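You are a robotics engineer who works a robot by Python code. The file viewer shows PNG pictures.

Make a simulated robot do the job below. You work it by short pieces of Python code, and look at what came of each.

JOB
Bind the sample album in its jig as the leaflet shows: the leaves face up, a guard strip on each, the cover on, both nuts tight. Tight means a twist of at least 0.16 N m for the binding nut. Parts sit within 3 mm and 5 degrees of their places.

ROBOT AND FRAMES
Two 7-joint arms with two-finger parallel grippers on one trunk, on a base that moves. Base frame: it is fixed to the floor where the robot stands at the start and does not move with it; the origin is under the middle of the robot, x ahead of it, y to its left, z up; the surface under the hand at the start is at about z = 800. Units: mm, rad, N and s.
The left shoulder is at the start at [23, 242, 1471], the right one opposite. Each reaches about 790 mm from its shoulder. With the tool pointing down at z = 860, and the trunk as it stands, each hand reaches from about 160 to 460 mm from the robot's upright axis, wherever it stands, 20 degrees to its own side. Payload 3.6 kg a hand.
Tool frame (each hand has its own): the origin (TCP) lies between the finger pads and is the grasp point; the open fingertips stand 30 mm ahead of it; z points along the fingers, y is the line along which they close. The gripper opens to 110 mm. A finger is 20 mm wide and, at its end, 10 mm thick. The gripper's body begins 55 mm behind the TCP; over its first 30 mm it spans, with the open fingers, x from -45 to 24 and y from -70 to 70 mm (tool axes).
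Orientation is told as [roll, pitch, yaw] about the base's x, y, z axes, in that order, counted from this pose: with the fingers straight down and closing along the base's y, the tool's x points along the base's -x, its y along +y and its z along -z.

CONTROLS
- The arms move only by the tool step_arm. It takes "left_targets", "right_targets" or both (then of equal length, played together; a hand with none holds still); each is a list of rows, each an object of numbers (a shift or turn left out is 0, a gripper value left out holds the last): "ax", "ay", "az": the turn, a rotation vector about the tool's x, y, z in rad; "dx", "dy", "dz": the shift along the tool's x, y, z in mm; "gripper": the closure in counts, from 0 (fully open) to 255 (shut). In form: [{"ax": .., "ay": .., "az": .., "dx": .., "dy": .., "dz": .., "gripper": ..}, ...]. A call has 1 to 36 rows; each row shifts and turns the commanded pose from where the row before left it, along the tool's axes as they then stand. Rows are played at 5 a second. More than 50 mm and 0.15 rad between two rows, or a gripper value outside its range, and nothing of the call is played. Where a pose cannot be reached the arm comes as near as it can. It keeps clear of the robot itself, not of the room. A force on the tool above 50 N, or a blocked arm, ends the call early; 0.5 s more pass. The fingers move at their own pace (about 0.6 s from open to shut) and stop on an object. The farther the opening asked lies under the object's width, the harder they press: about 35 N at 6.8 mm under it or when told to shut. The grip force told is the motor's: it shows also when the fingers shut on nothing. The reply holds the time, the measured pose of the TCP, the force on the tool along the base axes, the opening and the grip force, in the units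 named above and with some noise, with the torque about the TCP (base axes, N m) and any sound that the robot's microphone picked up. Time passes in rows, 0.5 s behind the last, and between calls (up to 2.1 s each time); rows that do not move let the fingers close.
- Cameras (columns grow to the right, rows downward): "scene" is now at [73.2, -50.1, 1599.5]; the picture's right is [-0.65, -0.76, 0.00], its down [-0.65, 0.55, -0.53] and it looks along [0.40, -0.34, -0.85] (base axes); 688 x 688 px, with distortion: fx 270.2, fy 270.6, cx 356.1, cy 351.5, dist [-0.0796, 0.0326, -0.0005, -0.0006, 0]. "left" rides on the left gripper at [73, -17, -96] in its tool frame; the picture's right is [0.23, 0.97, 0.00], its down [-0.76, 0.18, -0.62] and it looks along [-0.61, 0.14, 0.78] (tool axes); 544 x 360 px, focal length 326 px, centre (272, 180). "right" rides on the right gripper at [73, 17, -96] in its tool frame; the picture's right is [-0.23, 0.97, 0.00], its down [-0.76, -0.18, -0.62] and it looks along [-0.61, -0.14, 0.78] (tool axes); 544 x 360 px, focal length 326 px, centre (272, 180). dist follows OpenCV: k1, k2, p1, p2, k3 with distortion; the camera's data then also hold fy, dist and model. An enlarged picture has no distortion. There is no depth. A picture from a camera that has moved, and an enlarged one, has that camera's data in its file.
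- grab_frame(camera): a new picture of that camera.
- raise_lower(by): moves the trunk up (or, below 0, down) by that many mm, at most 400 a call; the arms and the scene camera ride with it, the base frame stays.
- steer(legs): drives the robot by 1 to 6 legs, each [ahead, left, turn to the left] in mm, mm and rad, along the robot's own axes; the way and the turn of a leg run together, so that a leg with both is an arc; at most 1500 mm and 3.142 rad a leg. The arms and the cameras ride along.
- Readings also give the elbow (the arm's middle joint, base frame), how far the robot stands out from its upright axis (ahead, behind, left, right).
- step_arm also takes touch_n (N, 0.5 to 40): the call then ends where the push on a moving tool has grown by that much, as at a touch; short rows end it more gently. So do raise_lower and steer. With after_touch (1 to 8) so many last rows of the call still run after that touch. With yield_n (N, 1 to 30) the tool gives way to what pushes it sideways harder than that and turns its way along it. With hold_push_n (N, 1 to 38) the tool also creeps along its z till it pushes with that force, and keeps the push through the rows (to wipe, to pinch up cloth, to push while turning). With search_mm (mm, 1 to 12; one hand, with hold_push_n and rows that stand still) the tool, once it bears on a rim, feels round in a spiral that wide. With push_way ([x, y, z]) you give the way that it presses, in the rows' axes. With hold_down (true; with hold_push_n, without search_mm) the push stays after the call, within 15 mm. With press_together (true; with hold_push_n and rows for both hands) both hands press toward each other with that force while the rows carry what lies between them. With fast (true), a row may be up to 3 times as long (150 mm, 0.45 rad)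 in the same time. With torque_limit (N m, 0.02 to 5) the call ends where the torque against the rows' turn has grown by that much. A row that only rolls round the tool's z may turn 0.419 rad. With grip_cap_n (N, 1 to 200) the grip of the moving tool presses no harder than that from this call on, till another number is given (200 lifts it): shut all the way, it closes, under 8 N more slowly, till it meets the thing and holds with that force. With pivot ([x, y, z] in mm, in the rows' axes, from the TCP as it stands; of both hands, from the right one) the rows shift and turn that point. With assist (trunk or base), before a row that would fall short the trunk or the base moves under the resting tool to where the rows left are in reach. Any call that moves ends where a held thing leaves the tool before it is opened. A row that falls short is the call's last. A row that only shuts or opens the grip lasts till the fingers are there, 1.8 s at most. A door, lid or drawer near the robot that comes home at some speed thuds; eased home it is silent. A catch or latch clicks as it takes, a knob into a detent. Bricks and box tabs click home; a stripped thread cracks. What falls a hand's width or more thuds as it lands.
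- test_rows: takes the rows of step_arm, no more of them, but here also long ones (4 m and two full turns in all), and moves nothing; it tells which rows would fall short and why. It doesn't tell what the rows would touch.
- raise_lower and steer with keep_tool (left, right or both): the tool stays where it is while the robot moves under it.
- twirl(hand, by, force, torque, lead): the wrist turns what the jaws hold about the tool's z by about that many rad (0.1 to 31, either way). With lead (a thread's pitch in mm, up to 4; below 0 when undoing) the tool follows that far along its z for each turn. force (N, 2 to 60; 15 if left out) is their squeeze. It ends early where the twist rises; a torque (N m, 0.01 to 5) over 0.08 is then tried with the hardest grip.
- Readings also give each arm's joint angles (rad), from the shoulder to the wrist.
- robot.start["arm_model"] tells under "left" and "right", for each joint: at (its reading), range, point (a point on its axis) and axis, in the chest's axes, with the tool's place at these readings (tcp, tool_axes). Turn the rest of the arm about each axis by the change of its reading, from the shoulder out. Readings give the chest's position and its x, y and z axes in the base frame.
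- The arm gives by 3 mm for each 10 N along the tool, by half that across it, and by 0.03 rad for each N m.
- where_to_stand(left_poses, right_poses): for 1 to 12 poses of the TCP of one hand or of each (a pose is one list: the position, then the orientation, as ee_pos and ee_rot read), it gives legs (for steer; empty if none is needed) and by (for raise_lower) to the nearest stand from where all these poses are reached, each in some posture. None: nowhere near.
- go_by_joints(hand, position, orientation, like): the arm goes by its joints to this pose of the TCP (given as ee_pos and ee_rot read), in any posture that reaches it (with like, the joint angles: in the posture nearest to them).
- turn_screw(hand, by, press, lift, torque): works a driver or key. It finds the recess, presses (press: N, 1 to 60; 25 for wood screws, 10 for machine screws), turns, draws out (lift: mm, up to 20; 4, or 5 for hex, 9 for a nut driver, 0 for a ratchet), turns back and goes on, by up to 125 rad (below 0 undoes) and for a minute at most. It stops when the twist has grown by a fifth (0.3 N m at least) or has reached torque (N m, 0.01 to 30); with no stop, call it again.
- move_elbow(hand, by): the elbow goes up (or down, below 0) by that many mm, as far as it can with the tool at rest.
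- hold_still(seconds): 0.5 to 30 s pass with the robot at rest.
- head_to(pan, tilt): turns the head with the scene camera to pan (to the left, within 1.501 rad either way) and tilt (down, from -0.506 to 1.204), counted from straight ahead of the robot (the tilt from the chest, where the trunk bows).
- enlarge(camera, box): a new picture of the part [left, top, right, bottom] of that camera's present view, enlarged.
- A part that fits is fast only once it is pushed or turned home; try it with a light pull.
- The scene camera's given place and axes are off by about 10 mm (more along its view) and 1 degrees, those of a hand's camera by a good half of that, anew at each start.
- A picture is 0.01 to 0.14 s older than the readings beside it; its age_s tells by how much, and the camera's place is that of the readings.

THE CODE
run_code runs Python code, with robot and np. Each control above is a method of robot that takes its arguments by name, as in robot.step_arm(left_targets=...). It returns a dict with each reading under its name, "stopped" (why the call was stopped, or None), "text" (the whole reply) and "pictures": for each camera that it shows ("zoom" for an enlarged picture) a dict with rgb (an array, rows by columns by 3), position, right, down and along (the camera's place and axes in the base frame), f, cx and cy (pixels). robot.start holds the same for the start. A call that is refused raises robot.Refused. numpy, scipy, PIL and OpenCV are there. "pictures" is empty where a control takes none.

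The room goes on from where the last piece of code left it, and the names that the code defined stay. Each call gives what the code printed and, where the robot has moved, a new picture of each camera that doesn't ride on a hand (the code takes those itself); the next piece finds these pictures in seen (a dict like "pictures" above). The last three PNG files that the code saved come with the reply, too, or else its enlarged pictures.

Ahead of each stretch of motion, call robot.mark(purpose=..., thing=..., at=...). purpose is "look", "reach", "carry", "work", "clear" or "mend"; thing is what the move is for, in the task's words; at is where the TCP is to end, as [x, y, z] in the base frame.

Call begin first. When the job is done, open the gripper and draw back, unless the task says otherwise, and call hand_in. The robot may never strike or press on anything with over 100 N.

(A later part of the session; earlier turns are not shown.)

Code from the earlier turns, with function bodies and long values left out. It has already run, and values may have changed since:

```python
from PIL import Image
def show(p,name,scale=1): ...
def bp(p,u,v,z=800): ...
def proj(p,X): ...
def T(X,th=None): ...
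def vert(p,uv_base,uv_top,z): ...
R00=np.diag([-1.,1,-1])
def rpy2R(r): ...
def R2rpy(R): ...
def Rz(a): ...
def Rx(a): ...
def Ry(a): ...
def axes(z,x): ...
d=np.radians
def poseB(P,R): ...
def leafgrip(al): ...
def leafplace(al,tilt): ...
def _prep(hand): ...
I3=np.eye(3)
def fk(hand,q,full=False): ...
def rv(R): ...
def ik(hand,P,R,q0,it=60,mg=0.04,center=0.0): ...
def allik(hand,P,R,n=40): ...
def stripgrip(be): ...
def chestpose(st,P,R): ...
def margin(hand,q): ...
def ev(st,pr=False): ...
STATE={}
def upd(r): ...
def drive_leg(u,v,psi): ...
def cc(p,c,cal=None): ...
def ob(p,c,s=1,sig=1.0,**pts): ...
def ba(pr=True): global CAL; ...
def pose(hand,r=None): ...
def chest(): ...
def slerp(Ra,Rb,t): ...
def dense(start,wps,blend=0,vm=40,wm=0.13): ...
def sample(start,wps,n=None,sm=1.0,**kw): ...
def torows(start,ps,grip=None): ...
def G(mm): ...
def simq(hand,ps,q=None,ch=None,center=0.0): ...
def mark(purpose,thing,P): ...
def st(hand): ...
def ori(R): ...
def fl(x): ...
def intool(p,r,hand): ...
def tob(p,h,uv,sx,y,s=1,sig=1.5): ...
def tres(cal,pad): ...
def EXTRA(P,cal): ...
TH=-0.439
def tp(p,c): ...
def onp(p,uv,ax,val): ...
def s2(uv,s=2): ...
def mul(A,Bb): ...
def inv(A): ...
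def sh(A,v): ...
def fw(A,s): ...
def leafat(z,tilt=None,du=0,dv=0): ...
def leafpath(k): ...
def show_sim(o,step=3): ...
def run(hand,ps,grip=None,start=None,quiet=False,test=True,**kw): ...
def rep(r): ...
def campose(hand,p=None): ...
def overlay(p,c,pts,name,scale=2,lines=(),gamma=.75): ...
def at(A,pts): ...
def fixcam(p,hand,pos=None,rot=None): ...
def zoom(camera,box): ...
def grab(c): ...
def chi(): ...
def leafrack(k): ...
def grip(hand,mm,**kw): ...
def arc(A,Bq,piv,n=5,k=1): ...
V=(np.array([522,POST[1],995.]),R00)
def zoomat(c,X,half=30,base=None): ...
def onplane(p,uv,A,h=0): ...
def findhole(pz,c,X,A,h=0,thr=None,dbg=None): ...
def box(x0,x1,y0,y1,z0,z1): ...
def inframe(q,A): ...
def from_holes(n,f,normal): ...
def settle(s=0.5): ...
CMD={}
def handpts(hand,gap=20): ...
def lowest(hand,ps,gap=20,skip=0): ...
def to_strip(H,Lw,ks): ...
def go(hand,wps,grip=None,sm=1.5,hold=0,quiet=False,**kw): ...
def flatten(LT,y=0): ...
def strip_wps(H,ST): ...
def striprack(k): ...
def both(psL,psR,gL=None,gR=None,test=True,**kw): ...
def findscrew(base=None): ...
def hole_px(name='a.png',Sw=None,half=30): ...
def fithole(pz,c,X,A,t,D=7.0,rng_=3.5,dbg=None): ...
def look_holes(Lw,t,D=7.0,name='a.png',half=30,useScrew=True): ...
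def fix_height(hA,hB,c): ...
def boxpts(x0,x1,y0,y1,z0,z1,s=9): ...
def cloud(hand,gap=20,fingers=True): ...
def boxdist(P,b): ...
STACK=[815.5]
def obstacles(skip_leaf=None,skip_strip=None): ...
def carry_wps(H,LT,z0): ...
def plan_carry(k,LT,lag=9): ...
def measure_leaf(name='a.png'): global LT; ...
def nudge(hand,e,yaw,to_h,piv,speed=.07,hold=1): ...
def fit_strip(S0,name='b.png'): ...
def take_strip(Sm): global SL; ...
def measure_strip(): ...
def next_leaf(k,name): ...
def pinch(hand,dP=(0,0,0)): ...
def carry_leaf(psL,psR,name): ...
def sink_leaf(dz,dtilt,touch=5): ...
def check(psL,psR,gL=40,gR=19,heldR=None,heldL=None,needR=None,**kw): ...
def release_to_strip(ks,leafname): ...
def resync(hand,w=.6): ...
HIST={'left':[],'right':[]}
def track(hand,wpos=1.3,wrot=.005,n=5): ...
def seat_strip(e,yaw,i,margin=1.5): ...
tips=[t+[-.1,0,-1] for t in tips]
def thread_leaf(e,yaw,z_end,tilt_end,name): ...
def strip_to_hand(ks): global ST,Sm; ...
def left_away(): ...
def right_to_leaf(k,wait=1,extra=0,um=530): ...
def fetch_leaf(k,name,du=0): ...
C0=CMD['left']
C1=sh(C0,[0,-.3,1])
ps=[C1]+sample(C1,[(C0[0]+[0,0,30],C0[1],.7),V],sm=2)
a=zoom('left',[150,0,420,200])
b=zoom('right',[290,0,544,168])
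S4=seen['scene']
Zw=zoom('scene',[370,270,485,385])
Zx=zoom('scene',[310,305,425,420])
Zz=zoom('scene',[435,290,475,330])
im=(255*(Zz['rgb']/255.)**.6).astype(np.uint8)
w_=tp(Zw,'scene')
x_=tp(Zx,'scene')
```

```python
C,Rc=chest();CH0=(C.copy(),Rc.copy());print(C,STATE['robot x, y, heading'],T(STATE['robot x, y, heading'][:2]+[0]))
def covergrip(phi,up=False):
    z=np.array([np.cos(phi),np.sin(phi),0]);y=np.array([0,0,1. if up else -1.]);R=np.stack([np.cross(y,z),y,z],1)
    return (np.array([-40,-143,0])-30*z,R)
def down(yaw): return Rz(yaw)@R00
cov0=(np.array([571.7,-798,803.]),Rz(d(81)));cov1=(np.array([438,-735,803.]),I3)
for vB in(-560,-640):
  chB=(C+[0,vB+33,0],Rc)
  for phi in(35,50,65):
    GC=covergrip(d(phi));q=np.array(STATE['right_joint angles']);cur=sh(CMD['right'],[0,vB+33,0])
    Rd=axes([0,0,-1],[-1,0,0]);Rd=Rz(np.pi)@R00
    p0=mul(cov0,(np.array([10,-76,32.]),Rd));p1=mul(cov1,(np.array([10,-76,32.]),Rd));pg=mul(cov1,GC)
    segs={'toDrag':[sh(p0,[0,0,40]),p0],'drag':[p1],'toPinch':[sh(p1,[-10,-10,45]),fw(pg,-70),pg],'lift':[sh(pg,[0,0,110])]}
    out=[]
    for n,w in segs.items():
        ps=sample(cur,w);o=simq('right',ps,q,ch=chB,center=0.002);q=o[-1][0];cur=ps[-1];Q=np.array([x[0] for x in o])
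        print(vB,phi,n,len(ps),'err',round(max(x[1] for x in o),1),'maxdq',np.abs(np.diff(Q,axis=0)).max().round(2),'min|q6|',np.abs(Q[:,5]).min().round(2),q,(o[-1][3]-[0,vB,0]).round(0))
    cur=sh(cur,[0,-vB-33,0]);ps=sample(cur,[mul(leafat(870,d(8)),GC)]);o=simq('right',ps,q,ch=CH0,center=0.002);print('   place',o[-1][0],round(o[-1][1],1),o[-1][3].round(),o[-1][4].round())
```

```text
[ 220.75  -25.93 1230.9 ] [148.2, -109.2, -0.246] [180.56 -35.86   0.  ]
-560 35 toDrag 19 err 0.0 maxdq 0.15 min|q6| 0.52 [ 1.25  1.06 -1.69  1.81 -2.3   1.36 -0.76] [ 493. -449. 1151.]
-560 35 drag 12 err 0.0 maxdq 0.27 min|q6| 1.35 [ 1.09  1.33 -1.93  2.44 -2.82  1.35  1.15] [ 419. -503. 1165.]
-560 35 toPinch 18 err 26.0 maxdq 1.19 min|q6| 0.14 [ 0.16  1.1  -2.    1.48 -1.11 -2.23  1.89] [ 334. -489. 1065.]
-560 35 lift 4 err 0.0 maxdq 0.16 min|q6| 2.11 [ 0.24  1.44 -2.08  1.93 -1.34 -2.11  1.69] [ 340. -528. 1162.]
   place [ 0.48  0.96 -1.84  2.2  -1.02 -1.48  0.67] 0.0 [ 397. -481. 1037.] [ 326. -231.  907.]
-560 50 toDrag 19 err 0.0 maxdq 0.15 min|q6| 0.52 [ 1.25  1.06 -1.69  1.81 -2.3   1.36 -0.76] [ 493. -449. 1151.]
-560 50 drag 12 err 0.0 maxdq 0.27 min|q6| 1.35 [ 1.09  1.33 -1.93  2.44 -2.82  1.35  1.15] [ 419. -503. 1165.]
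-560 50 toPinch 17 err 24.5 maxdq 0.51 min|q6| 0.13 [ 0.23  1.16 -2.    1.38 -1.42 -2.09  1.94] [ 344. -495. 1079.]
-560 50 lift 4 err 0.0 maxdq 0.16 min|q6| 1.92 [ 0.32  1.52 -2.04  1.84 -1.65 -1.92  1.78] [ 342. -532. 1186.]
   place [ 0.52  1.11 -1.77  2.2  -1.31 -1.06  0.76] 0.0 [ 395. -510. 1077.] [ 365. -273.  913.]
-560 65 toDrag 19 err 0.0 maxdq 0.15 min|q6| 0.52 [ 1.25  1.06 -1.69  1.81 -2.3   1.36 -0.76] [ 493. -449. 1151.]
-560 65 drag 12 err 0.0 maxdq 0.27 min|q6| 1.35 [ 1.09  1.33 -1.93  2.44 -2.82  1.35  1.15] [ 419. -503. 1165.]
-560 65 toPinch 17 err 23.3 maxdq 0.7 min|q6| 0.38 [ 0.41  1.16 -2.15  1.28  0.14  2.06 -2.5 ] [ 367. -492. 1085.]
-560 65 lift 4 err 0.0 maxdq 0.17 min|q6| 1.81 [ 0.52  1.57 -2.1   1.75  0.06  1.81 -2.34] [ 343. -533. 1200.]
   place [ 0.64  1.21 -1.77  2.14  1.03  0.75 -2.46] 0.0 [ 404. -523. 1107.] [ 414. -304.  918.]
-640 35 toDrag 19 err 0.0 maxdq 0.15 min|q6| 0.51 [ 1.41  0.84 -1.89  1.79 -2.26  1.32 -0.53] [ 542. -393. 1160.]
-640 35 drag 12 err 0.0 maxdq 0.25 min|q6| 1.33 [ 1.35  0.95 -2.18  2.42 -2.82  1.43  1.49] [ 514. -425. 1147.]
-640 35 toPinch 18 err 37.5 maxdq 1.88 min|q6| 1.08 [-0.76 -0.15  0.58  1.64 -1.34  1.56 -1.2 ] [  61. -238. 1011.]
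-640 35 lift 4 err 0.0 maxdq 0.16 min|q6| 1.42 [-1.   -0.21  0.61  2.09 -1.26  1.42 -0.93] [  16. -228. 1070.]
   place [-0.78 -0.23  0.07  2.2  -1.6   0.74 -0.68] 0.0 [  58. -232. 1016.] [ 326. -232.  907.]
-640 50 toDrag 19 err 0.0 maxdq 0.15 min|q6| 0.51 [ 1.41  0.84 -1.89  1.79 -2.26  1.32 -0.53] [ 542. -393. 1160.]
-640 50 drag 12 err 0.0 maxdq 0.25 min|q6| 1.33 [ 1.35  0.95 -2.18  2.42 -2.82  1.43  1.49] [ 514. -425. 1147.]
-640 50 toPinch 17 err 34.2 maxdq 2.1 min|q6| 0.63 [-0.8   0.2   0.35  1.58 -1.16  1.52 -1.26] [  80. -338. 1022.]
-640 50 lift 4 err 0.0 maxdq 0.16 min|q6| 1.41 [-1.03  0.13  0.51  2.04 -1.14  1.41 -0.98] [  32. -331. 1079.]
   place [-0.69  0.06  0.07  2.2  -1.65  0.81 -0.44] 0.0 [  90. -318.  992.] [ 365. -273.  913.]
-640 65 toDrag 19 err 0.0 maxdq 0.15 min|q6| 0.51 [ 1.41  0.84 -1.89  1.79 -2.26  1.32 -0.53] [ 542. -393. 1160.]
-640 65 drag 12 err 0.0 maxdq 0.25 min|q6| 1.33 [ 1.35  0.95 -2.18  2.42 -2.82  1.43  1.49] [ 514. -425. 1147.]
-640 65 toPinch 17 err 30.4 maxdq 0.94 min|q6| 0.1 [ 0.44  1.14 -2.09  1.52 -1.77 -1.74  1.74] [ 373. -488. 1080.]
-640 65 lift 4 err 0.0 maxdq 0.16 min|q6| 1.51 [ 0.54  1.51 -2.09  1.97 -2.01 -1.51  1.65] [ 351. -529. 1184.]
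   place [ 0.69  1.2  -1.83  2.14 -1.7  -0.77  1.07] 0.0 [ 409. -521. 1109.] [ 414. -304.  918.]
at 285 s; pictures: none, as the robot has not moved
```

```python
def robot_now():
    x,y,h=STATE['robot x, y, heading'];p=T([x,y,0]);return (p,Rz(h-TH))
RB0=robot_now();print(RB0[0],np.degrees(STATE['robot x, y, heading'][2]-TH))
def dragtool(pitch): 
    R=Rz(d(-90))@Ry(-pitch)@R00;return (np.array([8,-76,1.5])-30*R[:,2]+[0,0,10*np.sin(pitch)],R)
def trial(u0,v0,psi,phi,pitch,pr=True):
    RB=(np.array([u0,v0,0.]),Rz(d(psi)));M=mul(RB0,inv(RB))
    p0=mul(M,mul(cov0,dragtool(d(pitch))));p1=mul(M,mul(cov1,dragtool(d(pitch))));pg=mul(M,mul(cov1,covergrip(d(phi))))
    psL=sample(CMD['left'],[sh(p0,[0,0,40]),p0]+arc(p0,p1,[0,0,30],3)+[sh(p1,[0,0,120])])
    psR=sample(CMD['right'],[sh(fw(pg,-70),[0,0,40]),fw(pg,-60),pg,sh(pg,[0,0,110])])
    for h,ps in(('left',psL),('right',psR)):
        o=simq(h,ps,center=0.002);Q=np.array([x[0] for x in o]);t=robot.test_rows(**{h+'_targets':torows(CMD[h],ps[:36])})['text']
        print((u0,v0,psi,phi,pitch),h,len(ps),'err',round(max(x[1] for x in o),1),'q4',Q[:,3].min().round(2),Q[:,3].max().round(2),'|q6|',np.abs(Q[:,5]).min().round(2),Q[-5],t[:230])
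for a in[(60,-900,0,65,25),(100,-900,0,65,20),(100,-850,0,65,20),(80,-950,11,65,25),(60,-850,0,50,30)]: trial(*a)
```

```text
[180.56 -35.86   0.  ] 11.058085446024888
(60, -900, 0, 65, 25) left 23 err 0.0 q4 1.39 2.11 |q6| 1.33 [ 0.8   0.7  -1.19  1.88  1.46 -1.35 -0.11] every row is in reach
(60, -900, 0, 65, 25) right 9 err 0.0 q4 1.59 2.04 |q6| 0.17 [ 0.09  0.56 -0.96  1.59 -0.35  0.58 -1.25] every row is in reach
(100, -900, 0, 65, 20) left 22 err 0.0 q4 1.51 2.25 |q6| 1.5 [ 0.74  0.69 -1.2   2.02  1.38 -1.51  0.09] every row is in reach
(100, -900, 0, 65, 20) right 9 err 0.0 q4 1.66 2.09 |q6| 0.15 [-0.03  0.59 -0.93  1.66 -0.35  0.58 -1.33] every row is in reach
(100, -850, 0, 65, 20) left 22 err 0.0 q4 1.41 2.19 |q6| 1.52 [ 0.81  0.56 -1.29  1.96  1.35 -1.53  0.2 ] every row is in reach
(100, -850, 0, 65, 20) right 9 err 0.0 q4 1.67 2.11 |q6| 0.29 [-0.05  0.69 -0.89  1.67 -0.33  0.69 -1.34] every row is in reach
(80, -950, 11, 65, 25) left 23 err 0.0 q4 1.28 2.03 |q6| 1.38 [ 0.82  0.6  -1.18  1.8   1.56 -1.45 -0.28] every row is in reach
(80, -950, 11, 65, 25) right 9 err 0.0 q4 1.67 2.09 |q6| 0.07 [-0.15  0.49 -0.78  1.67 -0.27  0.51 -1.43] every row is in reach
(60, -850, 0, 50, 30) left 23 err 0.0 q4 1.36 2.07 |q6| 1.15 [ 0.91  0.63 -1.36  1.84  1.42 -1.16 -0.09] every row is in reach
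(60, -850, 0, 50, 30) right 10 err 0.0 q4 1.68 2.11 |q6| 0.12 [-0.18  0.51 -0.71  1.68 -0.22  0.53 -1.46] every row is in reach
at 285 s; pictures: scene
```

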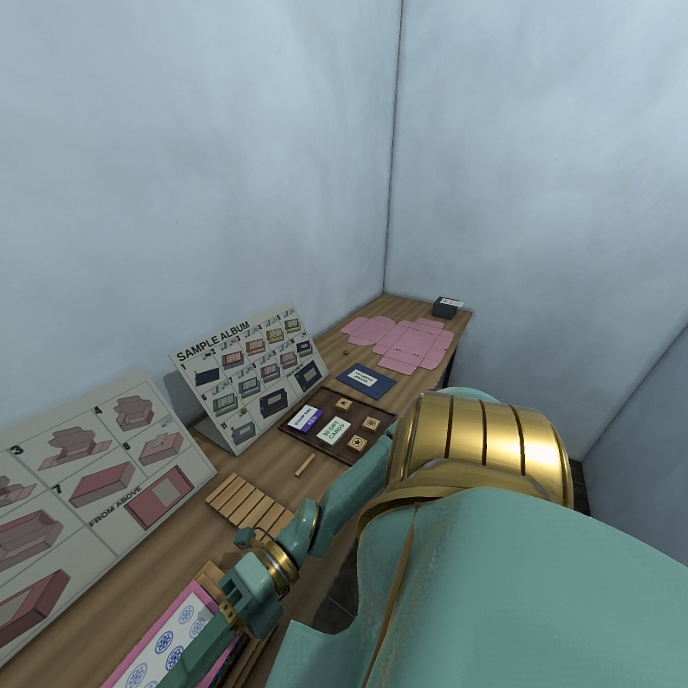

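```python
print('room corner',T(bp(cc(S4,'scene'),583,461,0)))
def drive(u,v,psi):
    A=robot_now();r=upd(robot.steer(legs=[drive_leg(u,v,psi)]));rep(r);Bq=robot_now();M=mul(Bq,inv(A))
    print('robot at',Bq[0],np.degrees(np.arctan2(Bq[1][1,0],Bq[1][0,0])).round(1),STATE['stands out'])
    for h in CMD:
        CMD[h]=mul(M,CMD[h]);HIST[h].clear();print(h,pose(h)[0]-CMD[h][0],(rv(pose(h)[1]@CMD[h][1].T)*1000).round())
    return r
M=mul((np.array([90,-815,0.]),I3),inv(RB0))
mark('reach','cover',mul(M,CMD['left'])[0])
r=drive(90,-815,0)
r=upd(robot.head_to(pan=0.0,tilt=0.75));st('left');st('right')
```

```text
room corner [ -437.33 -1703.36     0.  ]
robot at [ 102.06 -808.6     0.  ] 0.9 [422.0, 311.0, 347.0, 571.0]
right [-5.74 -3.75 -0.28] [ 2.  2. -4.]
left [-5.78 -3.17 -0.7 ] [-2.  1. -7.]
left P [ 444.96 -802.69  994.3 ] z [-0. -0. -1.] x [-0.98  0.18  0.  ] gap 37.8 gf 0.1 F [ 0.44 -0.23  0.2 ] q [ 1.27  0.22 -1.33  1.99  2.13 -2.35  2.35] elbow [ 446.37 -524.29 1109.7 ]
right P [ 394.01 -916.98  924.8 ] z [0.32 0.95 0.  ] x [ 0.95 -0.32 -0.  ] gap 19.3 gf 0.0 F [ 0.67 -0.02  0.1 ] q [ 0.06  1.02 -0.89  2.09 -0.25  0.51 -1.06] elbow [  174.68 -1303.45  1044.9 ]
at 293 s; pictures: scene
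```

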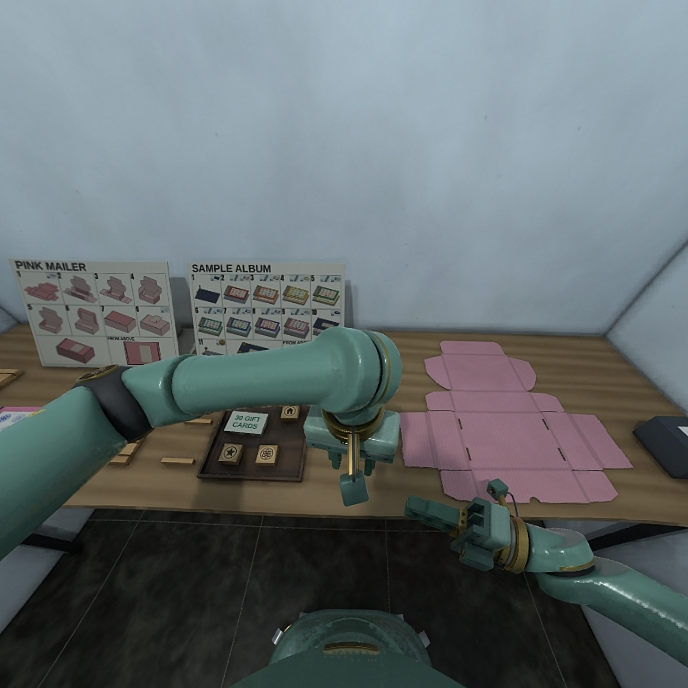

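```python
print(robot_now()[0],np.degrees(STATE['robot x, y, heading'][2]-TH))
for h in CMD: CMD[h]=pose(h)
L5=grab('left');show(L5,'a.png',2)
S5=seen['scene'];print(proj(tp(S5,'scene'),[[805,-926,805],[900,-830,805],[950,-850,805]]))
Z5a=zoom('scene',[330,300,450,420]);show(Z5a,'b.png')
```

```text
[ 102.11 -808.46    0.  ] 0.8594366926962356
[[399.08 368.3 ]
 [365.81 345.45]
 [371.84 335.37]]
at 293 s; pictures: a.png, b.png
```

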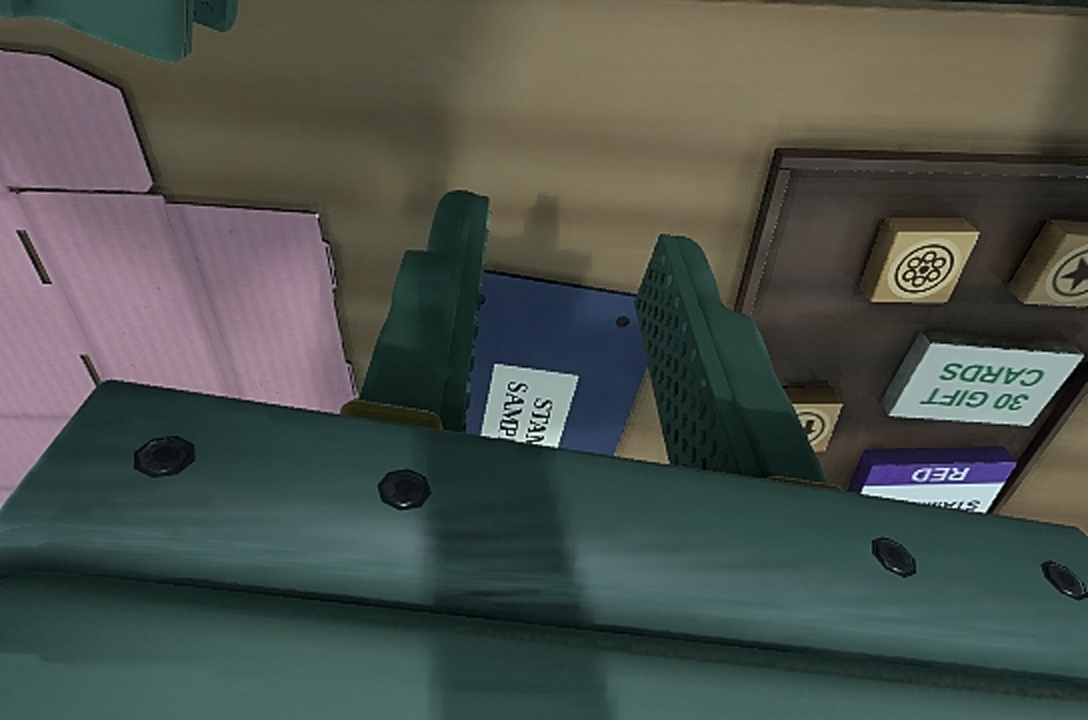

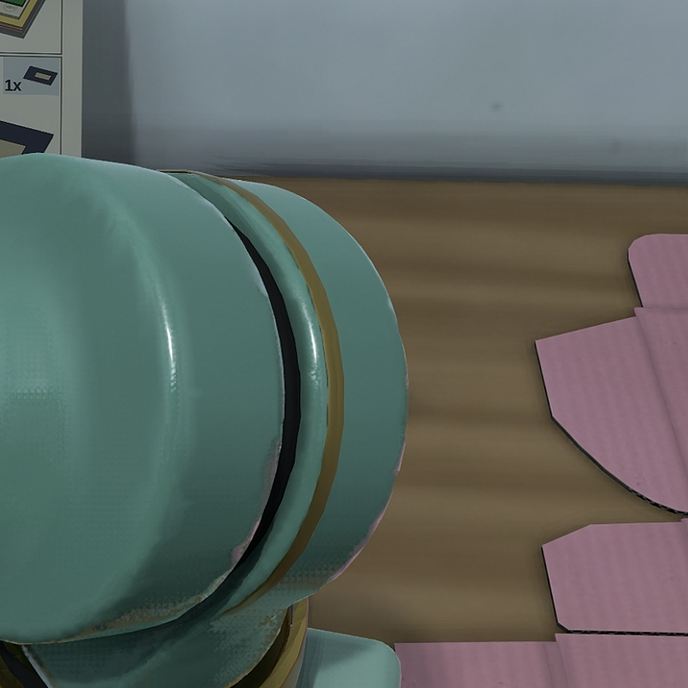

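```python
q=tp(L5,'left')
for n,uv,zz in [('h1',(623,322),804),('nearedge a',(490,273),804),('nearedge b',(634,297),804),('leftedge',(617,452),804),('leftedge2',(644,372),804),('trayc',(775,150),801),('trayside',(735,315),812),('m1',(319,212),803),('m2',(356,392),803),('flap',(152,188),803),('flap2',(120,90),803),('edge',(850,0),801),('edge2',(1088,13),801)]:
    print(n,onp(q,s2(uv),2,zz))
q=tp(S5,'scene');print([onp(q,uv,2,801) for uv in[(100,507),(300,515),(400,519),(650,522)]],onp(q,(303,482),2,801))
```

```text
h1 [ 576.58 -756.01  804.  ]
nearedge a [ 547.82 -828.89  804.  ]
nearedge b [ 560.07 -752.07  804.  ]
leftedge [ 679.8  -747.55  804.  ]
leftedge2 [ 611.9 -739.4  804. ]
trayc [ 478.91 -696.33  801.  ]
trayside [ 564.46 -698.26  812.  ]
m1 [ 516.97 -911.51  803.  ]
m2 [ 633.44 -909.45  803.  ]
flap [ 507.44 -987.66  803.  ]
flap2 [ 462.91 -986.65  803.  ]
edge [ 416.36 -682.24  801.  ]
edge2 [ 416.98 -581.84  801.  ]
[array([ 414.82, -309.18,  801.  ]), array([ 416.79, -703.03,  801.  ]), array([ 414.84, -894.1 ,  801.  ]), array([  418.06, -1376.58,   801.  ])] [ 479.2  -699.12  801.  ]
at 293 s; pictures: none, as the robot has not moved
```

```python
COVC=[[62,16,0],[62,-168,0],[-62,-168,0],[-62,16,0],[62,16,0]]
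cov0=(np.array([570.7,-796,803.]),Rz(d(81)))
def covat(u,v,th): R=Rz(d(th));return (np.array([u,v,803.])+R@[0,76,0],R)
path=[covat(*x) for x in[(590,-807,78),(535,-806,68),(490,-807,52),(462,-808,33),(447,-808,15),(441,-808,0)]]
edge=np.concatenate([np.linspace(COVC[i],COVC[i+1],30) for i in range(4)])
prev=cov0
for pth in path:
    o=[]
    for t in(.33,.66,1):
        A=(prev[0]+(pth[0]-prev[0])*t,slerp(prev[1],pth[1],t));E=at(A,edge)
        o.append((round(boxdist(E,[479,753,-696,-480,700,900])),round(boxdist(E,[517,655,-1300,-910,700,900]))))
    print(o);prev=pth
def obstacles(skip_leaf=None,skip_strip=None):
    O={'table':[416,1000,-1670,395,770,802],'jig':[461,632,-165,85,800,812],'stack':[485,609,-131,52,800,STACK[0]],'srack':[495,740,-311,-230,800,814],'lrack':[445,760,150,290,800,816],'wall':[0,1000,392,500,0,2000],'back':[985,1100,-2000,500,0,2000],'tray':[479,753,-697,-470,800,836]}
    for i,t in enumerate(tips): O['post%d'%i]=[t[0]-3,t[0]+3,t[1]-3,t[1]+3,800,866]
    for i in range(12): O['leaflet%d'%i]=[772+10.6*i,960,-775,135,800,800+23.5*(i+1)]
    return O
def dragtool(pitch):
    R=Rz(d(-90))@Ry(-pitch)@R00;return (np.array([0,-76,1.5])-R@[10,0,30],R)
DT=dragtool(d(20));p0=mul(cov0,DT);GC=covergrip(d(45));pg=mul(path[-1],GC);print(p0,pg)
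psL=sample(CMD['left'],[sh(p0,[0,0,50]),(p0[0]+[0,0,9],p0[1],.5)],sm=2)
pre=fw(pg,-80)
psR=sample(CMD['right'],[(pre[0]+[0,0,80],slerp(CMD['right'][1],pre[1],.8)),(pre[0],pre[1],.7)],sm=2)
check(psL,psR,96,20);o=simq('right',psR+sample(pre,[pg,sh(pg,[0,0,110])]),center=0.002);print(np.array([x[0] for x in o]),o[-1][3],o[-1][4])
```

```text
[(35, 34), (33, 30), (31, 25)]
[(27, 19), (22, 15), (19, 12)]
[(17, 6), (17, 1), (19, 0)]
[(17, 5), (15, 15), (13, 24)]
[(9, 25), (5, 26), (7, 25)]
[(11, 20), (15, 16), (20, 17)]
(array([ 644.91, -807.75,  836.11]), array([[-0.93,  0.16,  0.34],
       [ 0.15,  0.99, -0.05],
       [-0.34,  0.  , -0.94]])) (array([ 379.79, -896.21,  803.  ]), array([[ 0.71,  0.  ,  0.71],
       [-0.71,  0.  ,  0.71],
       [ 0.  , -1.  ,  0.  ]]))
hands 50 | left 12:table | right 
[[-0.02  1.01 -0.83  2.1  -0.22  0.5  -1.12]
 [-0.21  0.98 -0.71  2.11 -0.16  0.49 -1.26]
 [-0.44  0.9  -0.57  2.11 -0.12  0.52 -1.43]
 [-0.57  0.81 -0.5   2.07 -0.11  0.57 -1.55]
 [-0.59  0.74 -0.49  1.98 -0.13  0.64 -1.61]
 [-0.56  0.68 -0.51  1.87 -0.16  0.7  -1.65]
 [-0.53  0.64 -0.53  1.79 -0.18  0.75 -1.67]
 [-0.52  0.62 -0.53  1.75 -0.18  0.77 -1.68]
 [-0.48  0.59 -0.55  1.75 -0.18  0.72 -1.66]
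 [-0.39  0.54 -0.59  1.74 -0.17  0.63 -1.62]
 [-0.36  0.52 -0.61  1.8  -0.15  0.52 -1.59]
 [-0.4   0.56 -0.58  1.96 -0.1   0.4  -1.55]
 [-0.44  0.6  -0.55  2.11 -0.06  0.28 -1.51]
 [-0.46  0.61 -0.53  2.19 -0.04  0.21 -1.49]] [   41.32 -1219.04   994.11] [  245.48 -1030.47   912.99]
at 293 s; pictures: none, as the robot has not moved
```

```python
path=[covat(*x) for x in[(590,-806,79),(535,-804,72),(485,-803,57),(456,-807,36),(445,-812,17),(441,-810,0)]]
prev=cov0
for pth in path:
    o=[]
    for t in(.33,.66,1):
        A=(prev[0]+(pth[0]-prev[0])*t,slerp(prev[1],pth[1],t));E=at(A,edge)
        o.append((round(boxdist(E,[479,753,-696,-480,700,900])),round(boxdist(E,[517,655,-1300,-910,700,900]))))
    print(o,end='');prev=pth
print()
mark('reach','cover',p0[0])
r=both(psL+[psL[-1]],psR,gL={0:G(96)},gR={0:G(20)});track('left');track('right')
L6=grab('left');overlay(L6,'left',at(cov0,[[40,0,1.5],[-40,0,1.5]]),'a.png',lines=[at(sh(cov0,[0,0,1.5]),COVC)])
Z6a=zoom('scene',[310,290,460,440]);show(Z6a,'b.png')
```

```text
[(35, 35), (33, 32), (32, 28)][(28, 23), (24, 21), (23, 19)][(22, 13), (22, 9), (25, 5)][(23, 7), (23, 18), (22, 27)][(17, 27), (11, 26), (10, 23)][(14, 18), (18, 14), (22, 16)]
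left P [ 646.37 -807.88  844.8 ] z [ 0.34 -0.05 -0.94] x [-0.93  0.15 -0.34] gap 95.8 gf 0.1 F [ 0.05  0.13 -0.3 ] q [ 0.96  0.07 -1.13  1.23  1.01 -1.64  1.32] elbow [ 401.58 -571.95 1031.2 ]
right P [ 323.45 -952.1   801.8 ] z [0.71 0.71 0.  ] x [ 0.71 -0.71 -0.  ] gap 19.3 gf 0.0 F [-0.76 -0.03 -0.3 ] q [-0.53  0.61 -0.51  1.76 -0.22  0.77 -1.65] elbow [   27.02 -1217.68  1001.3 ]
track left [ 1.22 -0.1  -0.26  0.5  -1.65 -4.46]
track right [ 0.19  0.57 -1.01  1.25  1.02 -0.16]
at 295 s; pictures: scene, a.png, b.png
```

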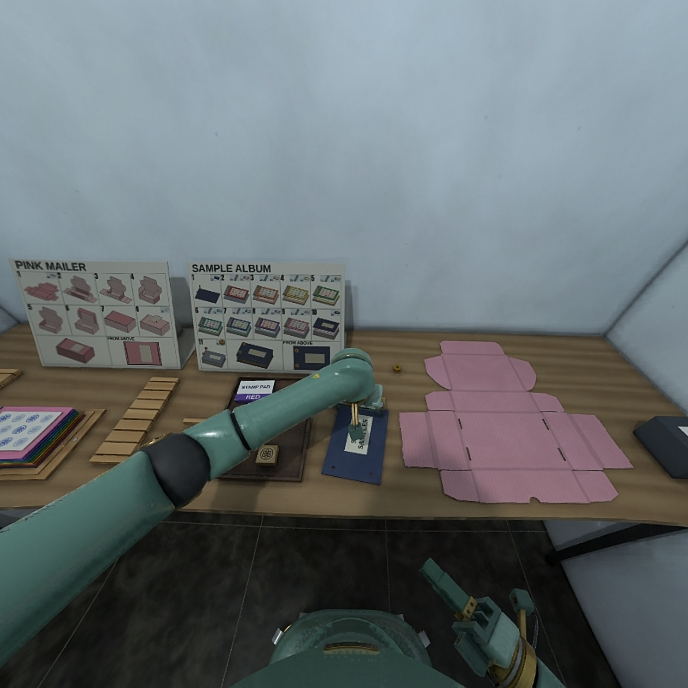

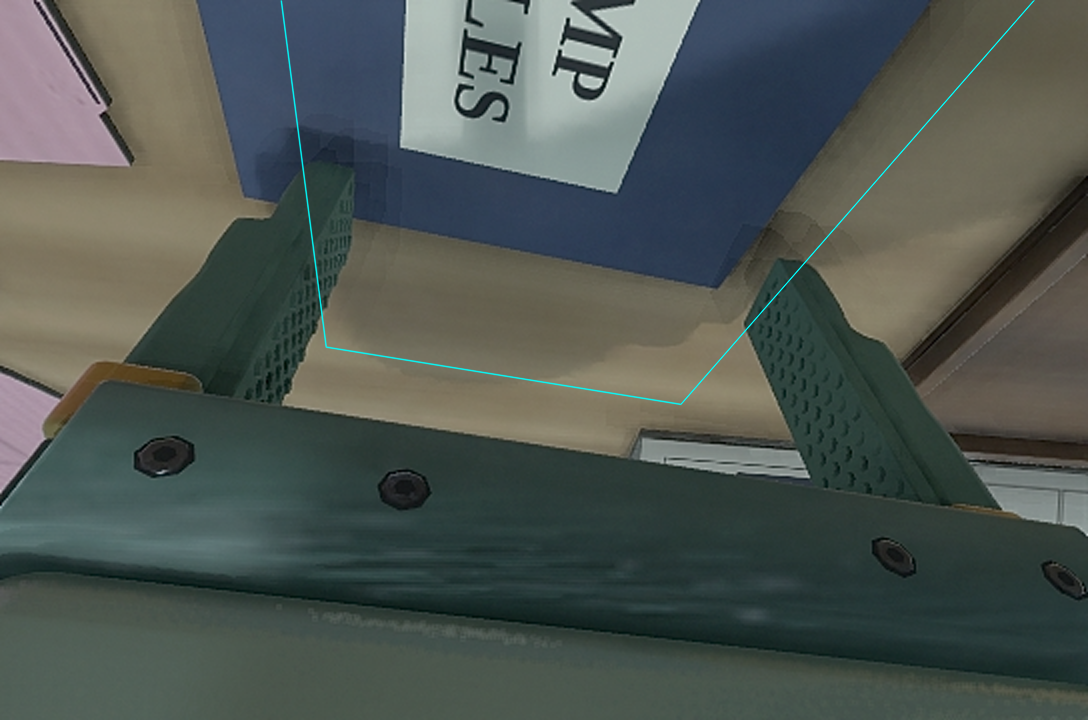

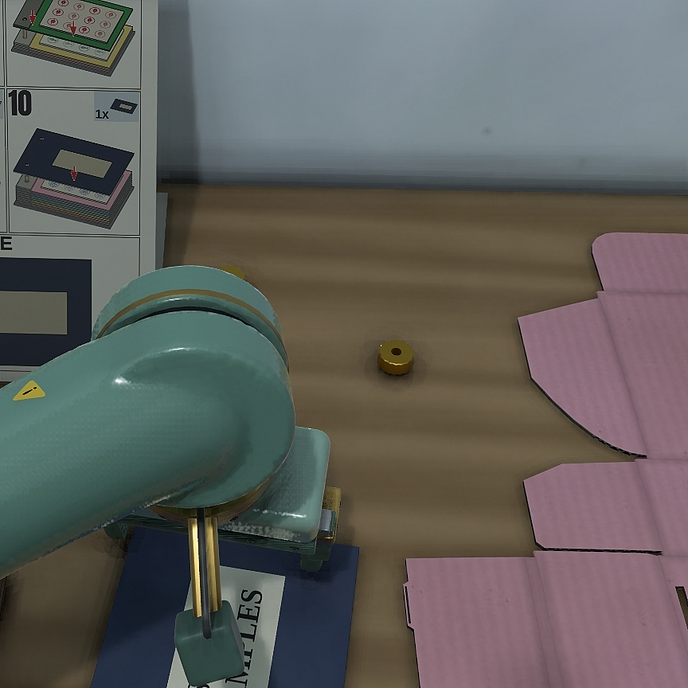

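```python
q=tp(L6,'left');cFR=onp(q,s2((243,196)),2,804.5);cFL=onp(q,s2((718,288)),2,804.5);eR=onp(q,s2((197,0)),2,804.5);eL=onp(q,s2((931,0)),2,804.5)
print(cFR,cFL,np.linalg.norm(cFR-cFL),eR,eL,'mailer',onp(q,s2((131,164)),2,803))
Z6b=zoom('scene',[295,385,415,505]);q=tp(Z6b,'scene');show(Z6b,'b.png',1.5)
q6=tp(Z6a,'scene');print('nuts',onp(q6,(396,351),2,811),onp(q6,(230,278),2,811))
```

```text
[ 659.88 -888.33  804.5 ] [ 679.47 -766.7   804.5 ] 123.19163793314775 [ 611.25 -880.3   804.5 ] [ 599.45 -753.88  804.5 ] mailer [ 654.03 -913.01  803.  ]
nuts [ 804.37 -919.98  811.  ] [ 868.44 -813.65  811.  ]
at 295 s; pictures: b.png
```

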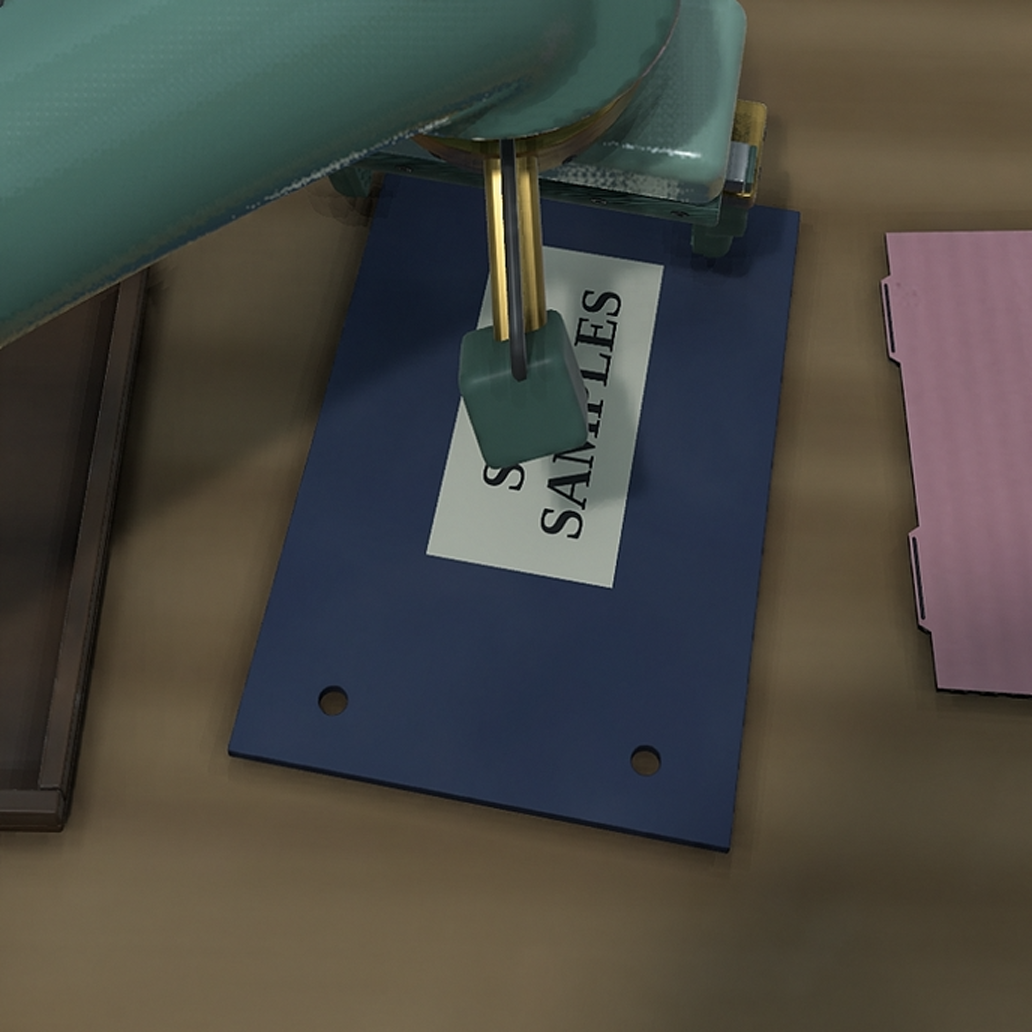

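```python
import inspect
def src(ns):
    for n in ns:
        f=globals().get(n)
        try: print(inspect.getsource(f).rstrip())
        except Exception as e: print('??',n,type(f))
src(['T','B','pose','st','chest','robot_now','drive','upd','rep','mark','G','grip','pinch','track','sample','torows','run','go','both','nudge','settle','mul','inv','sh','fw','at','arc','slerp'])
```

```text
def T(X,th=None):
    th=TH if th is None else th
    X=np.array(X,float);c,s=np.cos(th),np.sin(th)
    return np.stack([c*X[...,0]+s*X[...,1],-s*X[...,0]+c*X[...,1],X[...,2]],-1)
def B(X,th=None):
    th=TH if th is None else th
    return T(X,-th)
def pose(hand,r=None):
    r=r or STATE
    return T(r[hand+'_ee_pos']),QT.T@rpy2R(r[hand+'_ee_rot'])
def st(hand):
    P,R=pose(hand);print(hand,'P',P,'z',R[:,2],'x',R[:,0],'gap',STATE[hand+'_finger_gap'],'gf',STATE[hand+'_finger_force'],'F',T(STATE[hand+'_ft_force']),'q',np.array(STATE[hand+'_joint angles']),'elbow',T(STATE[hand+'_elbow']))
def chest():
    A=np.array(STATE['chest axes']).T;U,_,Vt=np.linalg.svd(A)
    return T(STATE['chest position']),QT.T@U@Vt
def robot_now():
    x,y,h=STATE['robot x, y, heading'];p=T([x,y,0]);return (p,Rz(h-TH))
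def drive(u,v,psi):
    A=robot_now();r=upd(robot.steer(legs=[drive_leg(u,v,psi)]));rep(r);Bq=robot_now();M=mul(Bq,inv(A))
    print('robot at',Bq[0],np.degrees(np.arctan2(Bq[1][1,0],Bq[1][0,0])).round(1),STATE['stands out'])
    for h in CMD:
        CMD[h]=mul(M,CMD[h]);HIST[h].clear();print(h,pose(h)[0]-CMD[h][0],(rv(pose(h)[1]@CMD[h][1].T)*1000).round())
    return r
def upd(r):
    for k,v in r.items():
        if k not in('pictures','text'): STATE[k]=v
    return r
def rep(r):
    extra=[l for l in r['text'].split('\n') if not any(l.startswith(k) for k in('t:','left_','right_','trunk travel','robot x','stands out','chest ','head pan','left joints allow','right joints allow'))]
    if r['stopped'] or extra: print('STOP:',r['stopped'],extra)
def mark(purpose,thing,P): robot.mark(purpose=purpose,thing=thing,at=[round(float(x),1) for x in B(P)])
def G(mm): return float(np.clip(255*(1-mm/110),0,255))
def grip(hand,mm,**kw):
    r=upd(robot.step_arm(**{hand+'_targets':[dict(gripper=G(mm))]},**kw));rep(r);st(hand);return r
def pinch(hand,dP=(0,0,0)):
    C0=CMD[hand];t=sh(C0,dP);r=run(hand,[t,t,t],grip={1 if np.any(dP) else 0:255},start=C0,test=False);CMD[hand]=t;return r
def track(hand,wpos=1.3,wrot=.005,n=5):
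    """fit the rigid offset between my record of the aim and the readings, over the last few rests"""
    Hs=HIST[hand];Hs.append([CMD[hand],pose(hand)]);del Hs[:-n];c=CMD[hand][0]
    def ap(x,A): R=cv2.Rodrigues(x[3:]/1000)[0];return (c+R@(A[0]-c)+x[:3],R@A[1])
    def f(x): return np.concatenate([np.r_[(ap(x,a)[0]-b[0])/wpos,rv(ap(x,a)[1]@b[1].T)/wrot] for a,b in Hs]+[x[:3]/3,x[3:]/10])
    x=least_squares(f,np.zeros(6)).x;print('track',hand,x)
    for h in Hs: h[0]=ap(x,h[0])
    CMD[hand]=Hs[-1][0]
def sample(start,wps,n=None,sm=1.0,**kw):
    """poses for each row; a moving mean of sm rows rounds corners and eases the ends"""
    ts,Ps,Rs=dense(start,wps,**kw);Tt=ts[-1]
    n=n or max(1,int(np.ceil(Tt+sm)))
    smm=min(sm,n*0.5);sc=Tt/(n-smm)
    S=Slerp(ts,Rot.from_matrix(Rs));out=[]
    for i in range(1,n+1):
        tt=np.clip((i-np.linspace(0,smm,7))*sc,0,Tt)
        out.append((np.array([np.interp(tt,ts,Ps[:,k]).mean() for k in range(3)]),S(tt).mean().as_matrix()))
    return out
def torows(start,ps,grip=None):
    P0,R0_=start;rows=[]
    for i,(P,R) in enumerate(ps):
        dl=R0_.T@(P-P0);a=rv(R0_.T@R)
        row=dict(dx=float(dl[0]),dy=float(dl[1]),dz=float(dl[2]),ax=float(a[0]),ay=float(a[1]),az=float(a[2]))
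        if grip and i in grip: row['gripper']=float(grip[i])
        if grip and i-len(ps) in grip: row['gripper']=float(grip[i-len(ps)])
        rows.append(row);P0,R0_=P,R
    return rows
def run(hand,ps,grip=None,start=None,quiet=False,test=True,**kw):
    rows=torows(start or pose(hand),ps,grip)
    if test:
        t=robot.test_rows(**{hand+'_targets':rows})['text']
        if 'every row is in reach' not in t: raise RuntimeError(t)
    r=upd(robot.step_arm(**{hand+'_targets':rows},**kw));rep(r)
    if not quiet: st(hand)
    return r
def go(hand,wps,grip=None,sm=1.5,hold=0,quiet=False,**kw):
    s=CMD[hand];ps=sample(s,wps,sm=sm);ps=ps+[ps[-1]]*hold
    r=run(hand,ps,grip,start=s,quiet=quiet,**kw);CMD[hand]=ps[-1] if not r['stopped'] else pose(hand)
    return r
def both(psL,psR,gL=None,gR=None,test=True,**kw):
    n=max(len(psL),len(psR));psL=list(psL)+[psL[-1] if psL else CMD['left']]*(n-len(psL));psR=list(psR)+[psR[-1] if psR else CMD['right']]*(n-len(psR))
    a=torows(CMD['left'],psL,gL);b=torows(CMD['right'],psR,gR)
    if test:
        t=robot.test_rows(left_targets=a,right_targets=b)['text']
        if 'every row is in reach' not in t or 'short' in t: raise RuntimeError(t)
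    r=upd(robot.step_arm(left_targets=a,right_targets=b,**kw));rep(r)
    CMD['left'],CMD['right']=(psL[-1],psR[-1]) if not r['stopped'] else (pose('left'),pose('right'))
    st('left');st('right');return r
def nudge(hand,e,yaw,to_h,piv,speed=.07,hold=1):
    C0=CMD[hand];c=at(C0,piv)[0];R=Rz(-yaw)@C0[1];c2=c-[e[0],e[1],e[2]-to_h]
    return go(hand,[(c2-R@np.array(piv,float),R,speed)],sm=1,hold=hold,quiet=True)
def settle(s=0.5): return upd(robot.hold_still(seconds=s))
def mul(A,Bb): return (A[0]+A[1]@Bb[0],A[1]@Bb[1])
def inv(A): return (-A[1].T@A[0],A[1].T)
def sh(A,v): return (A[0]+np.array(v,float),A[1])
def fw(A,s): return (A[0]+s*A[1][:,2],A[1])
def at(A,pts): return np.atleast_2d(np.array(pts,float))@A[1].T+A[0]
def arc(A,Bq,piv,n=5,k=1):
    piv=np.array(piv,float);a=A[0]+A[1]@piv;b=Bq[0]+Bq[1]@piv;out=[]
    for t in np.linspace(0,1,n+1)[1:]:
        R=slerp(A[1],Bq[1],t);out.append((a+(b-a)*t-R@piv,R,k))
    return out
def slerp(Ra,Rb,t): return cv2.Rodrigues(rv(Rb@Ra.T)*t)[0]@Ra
at 295 s; pictures: none, as the robot has not moved
```

```python
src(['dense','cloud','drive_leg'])
cov0=covat(578.8,-812.9,81)
S7=grab('scene');L7=grab('left');R7=grab('right')
def covlines(A): return [at(A,np.r_[COVC,COVC[:1]])]
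print(COVC)
overlay(L7,'left',list(at(cov0,[[-40,0,0],[40,0,0]])),'a.png',2,covlines(cov0))
Z7=zoomat('scene',[560,-812,803],100,S7)
overlay(Z7,'scene',list(at(cov0,[[-40,0,0],[40,0,0]])),'b.png',1.5,covlines(cov0))
show(S7,'c.png',1.5)
st('left');st('right');print(CMD['left'][0],CMD['right'][0]);print(GC,DT)
```

```text
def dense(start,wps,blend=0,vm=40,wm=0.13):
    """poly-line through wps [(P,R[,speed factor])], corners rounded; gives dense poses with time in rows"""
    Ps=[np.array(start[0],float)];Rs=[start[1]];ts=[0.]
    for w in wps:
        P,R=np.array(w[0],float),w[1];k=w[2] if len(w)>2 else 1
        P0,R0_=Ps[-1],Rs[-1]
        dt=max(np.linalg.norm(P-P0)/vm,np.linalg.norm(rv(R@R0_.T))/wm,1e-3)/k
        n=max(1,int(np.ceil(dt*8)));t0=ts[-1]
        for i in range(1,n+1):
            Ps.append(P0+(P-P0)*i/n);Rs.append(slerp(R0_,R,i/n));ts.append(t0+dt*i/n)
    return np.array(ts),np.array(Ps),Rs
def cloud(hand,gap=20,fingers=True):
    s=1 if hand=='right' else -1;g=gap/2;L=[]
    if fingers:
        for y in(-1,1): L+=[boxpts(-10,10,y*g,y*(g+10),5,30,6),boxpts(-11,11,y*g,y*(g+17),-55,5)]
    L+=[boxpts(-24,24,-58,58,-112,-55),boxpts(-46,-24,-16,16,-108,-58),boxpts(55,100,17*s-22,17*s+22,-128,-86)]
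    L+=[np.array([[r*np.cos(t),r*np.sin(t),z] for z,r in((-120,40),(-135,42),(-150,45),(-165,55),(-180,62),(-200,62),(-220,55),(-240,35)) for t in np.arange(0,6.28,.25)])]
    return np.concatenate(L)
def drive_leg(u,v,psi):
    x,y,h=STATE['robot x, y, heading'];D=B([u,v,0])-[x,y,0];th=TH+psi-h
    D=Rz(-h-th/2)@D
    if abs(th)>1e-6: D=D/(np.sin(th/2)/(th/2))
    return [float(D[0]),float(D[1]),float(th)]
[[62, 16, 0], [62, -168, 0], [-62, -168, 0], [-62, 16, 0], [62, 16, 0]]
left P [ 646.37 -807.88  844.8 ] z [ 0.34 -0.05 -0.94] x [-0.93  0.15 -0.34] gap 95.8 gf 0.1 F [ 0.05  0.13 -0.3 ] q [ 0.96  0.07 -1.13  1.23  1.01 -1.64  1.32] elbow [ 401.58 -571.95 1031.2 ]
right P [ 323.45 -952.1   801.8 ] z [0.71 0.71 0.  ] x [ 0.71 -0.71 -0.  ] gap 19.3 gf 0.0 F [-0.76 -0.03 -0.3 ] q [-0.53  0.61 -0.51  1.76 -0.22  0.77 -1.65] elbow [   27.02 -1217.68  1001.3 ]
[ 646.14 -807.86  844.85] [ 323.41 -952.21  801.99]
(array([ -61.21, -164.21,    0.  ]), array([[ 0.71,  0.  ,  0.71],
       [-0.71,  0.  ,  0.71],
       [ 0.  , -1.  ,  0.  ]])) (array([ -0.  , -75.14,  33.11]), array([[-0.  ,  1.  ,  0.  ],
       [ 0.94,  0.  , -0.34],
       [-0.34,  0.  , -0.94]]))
at 295 s; pictures: a.png, b.png, c.png
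```

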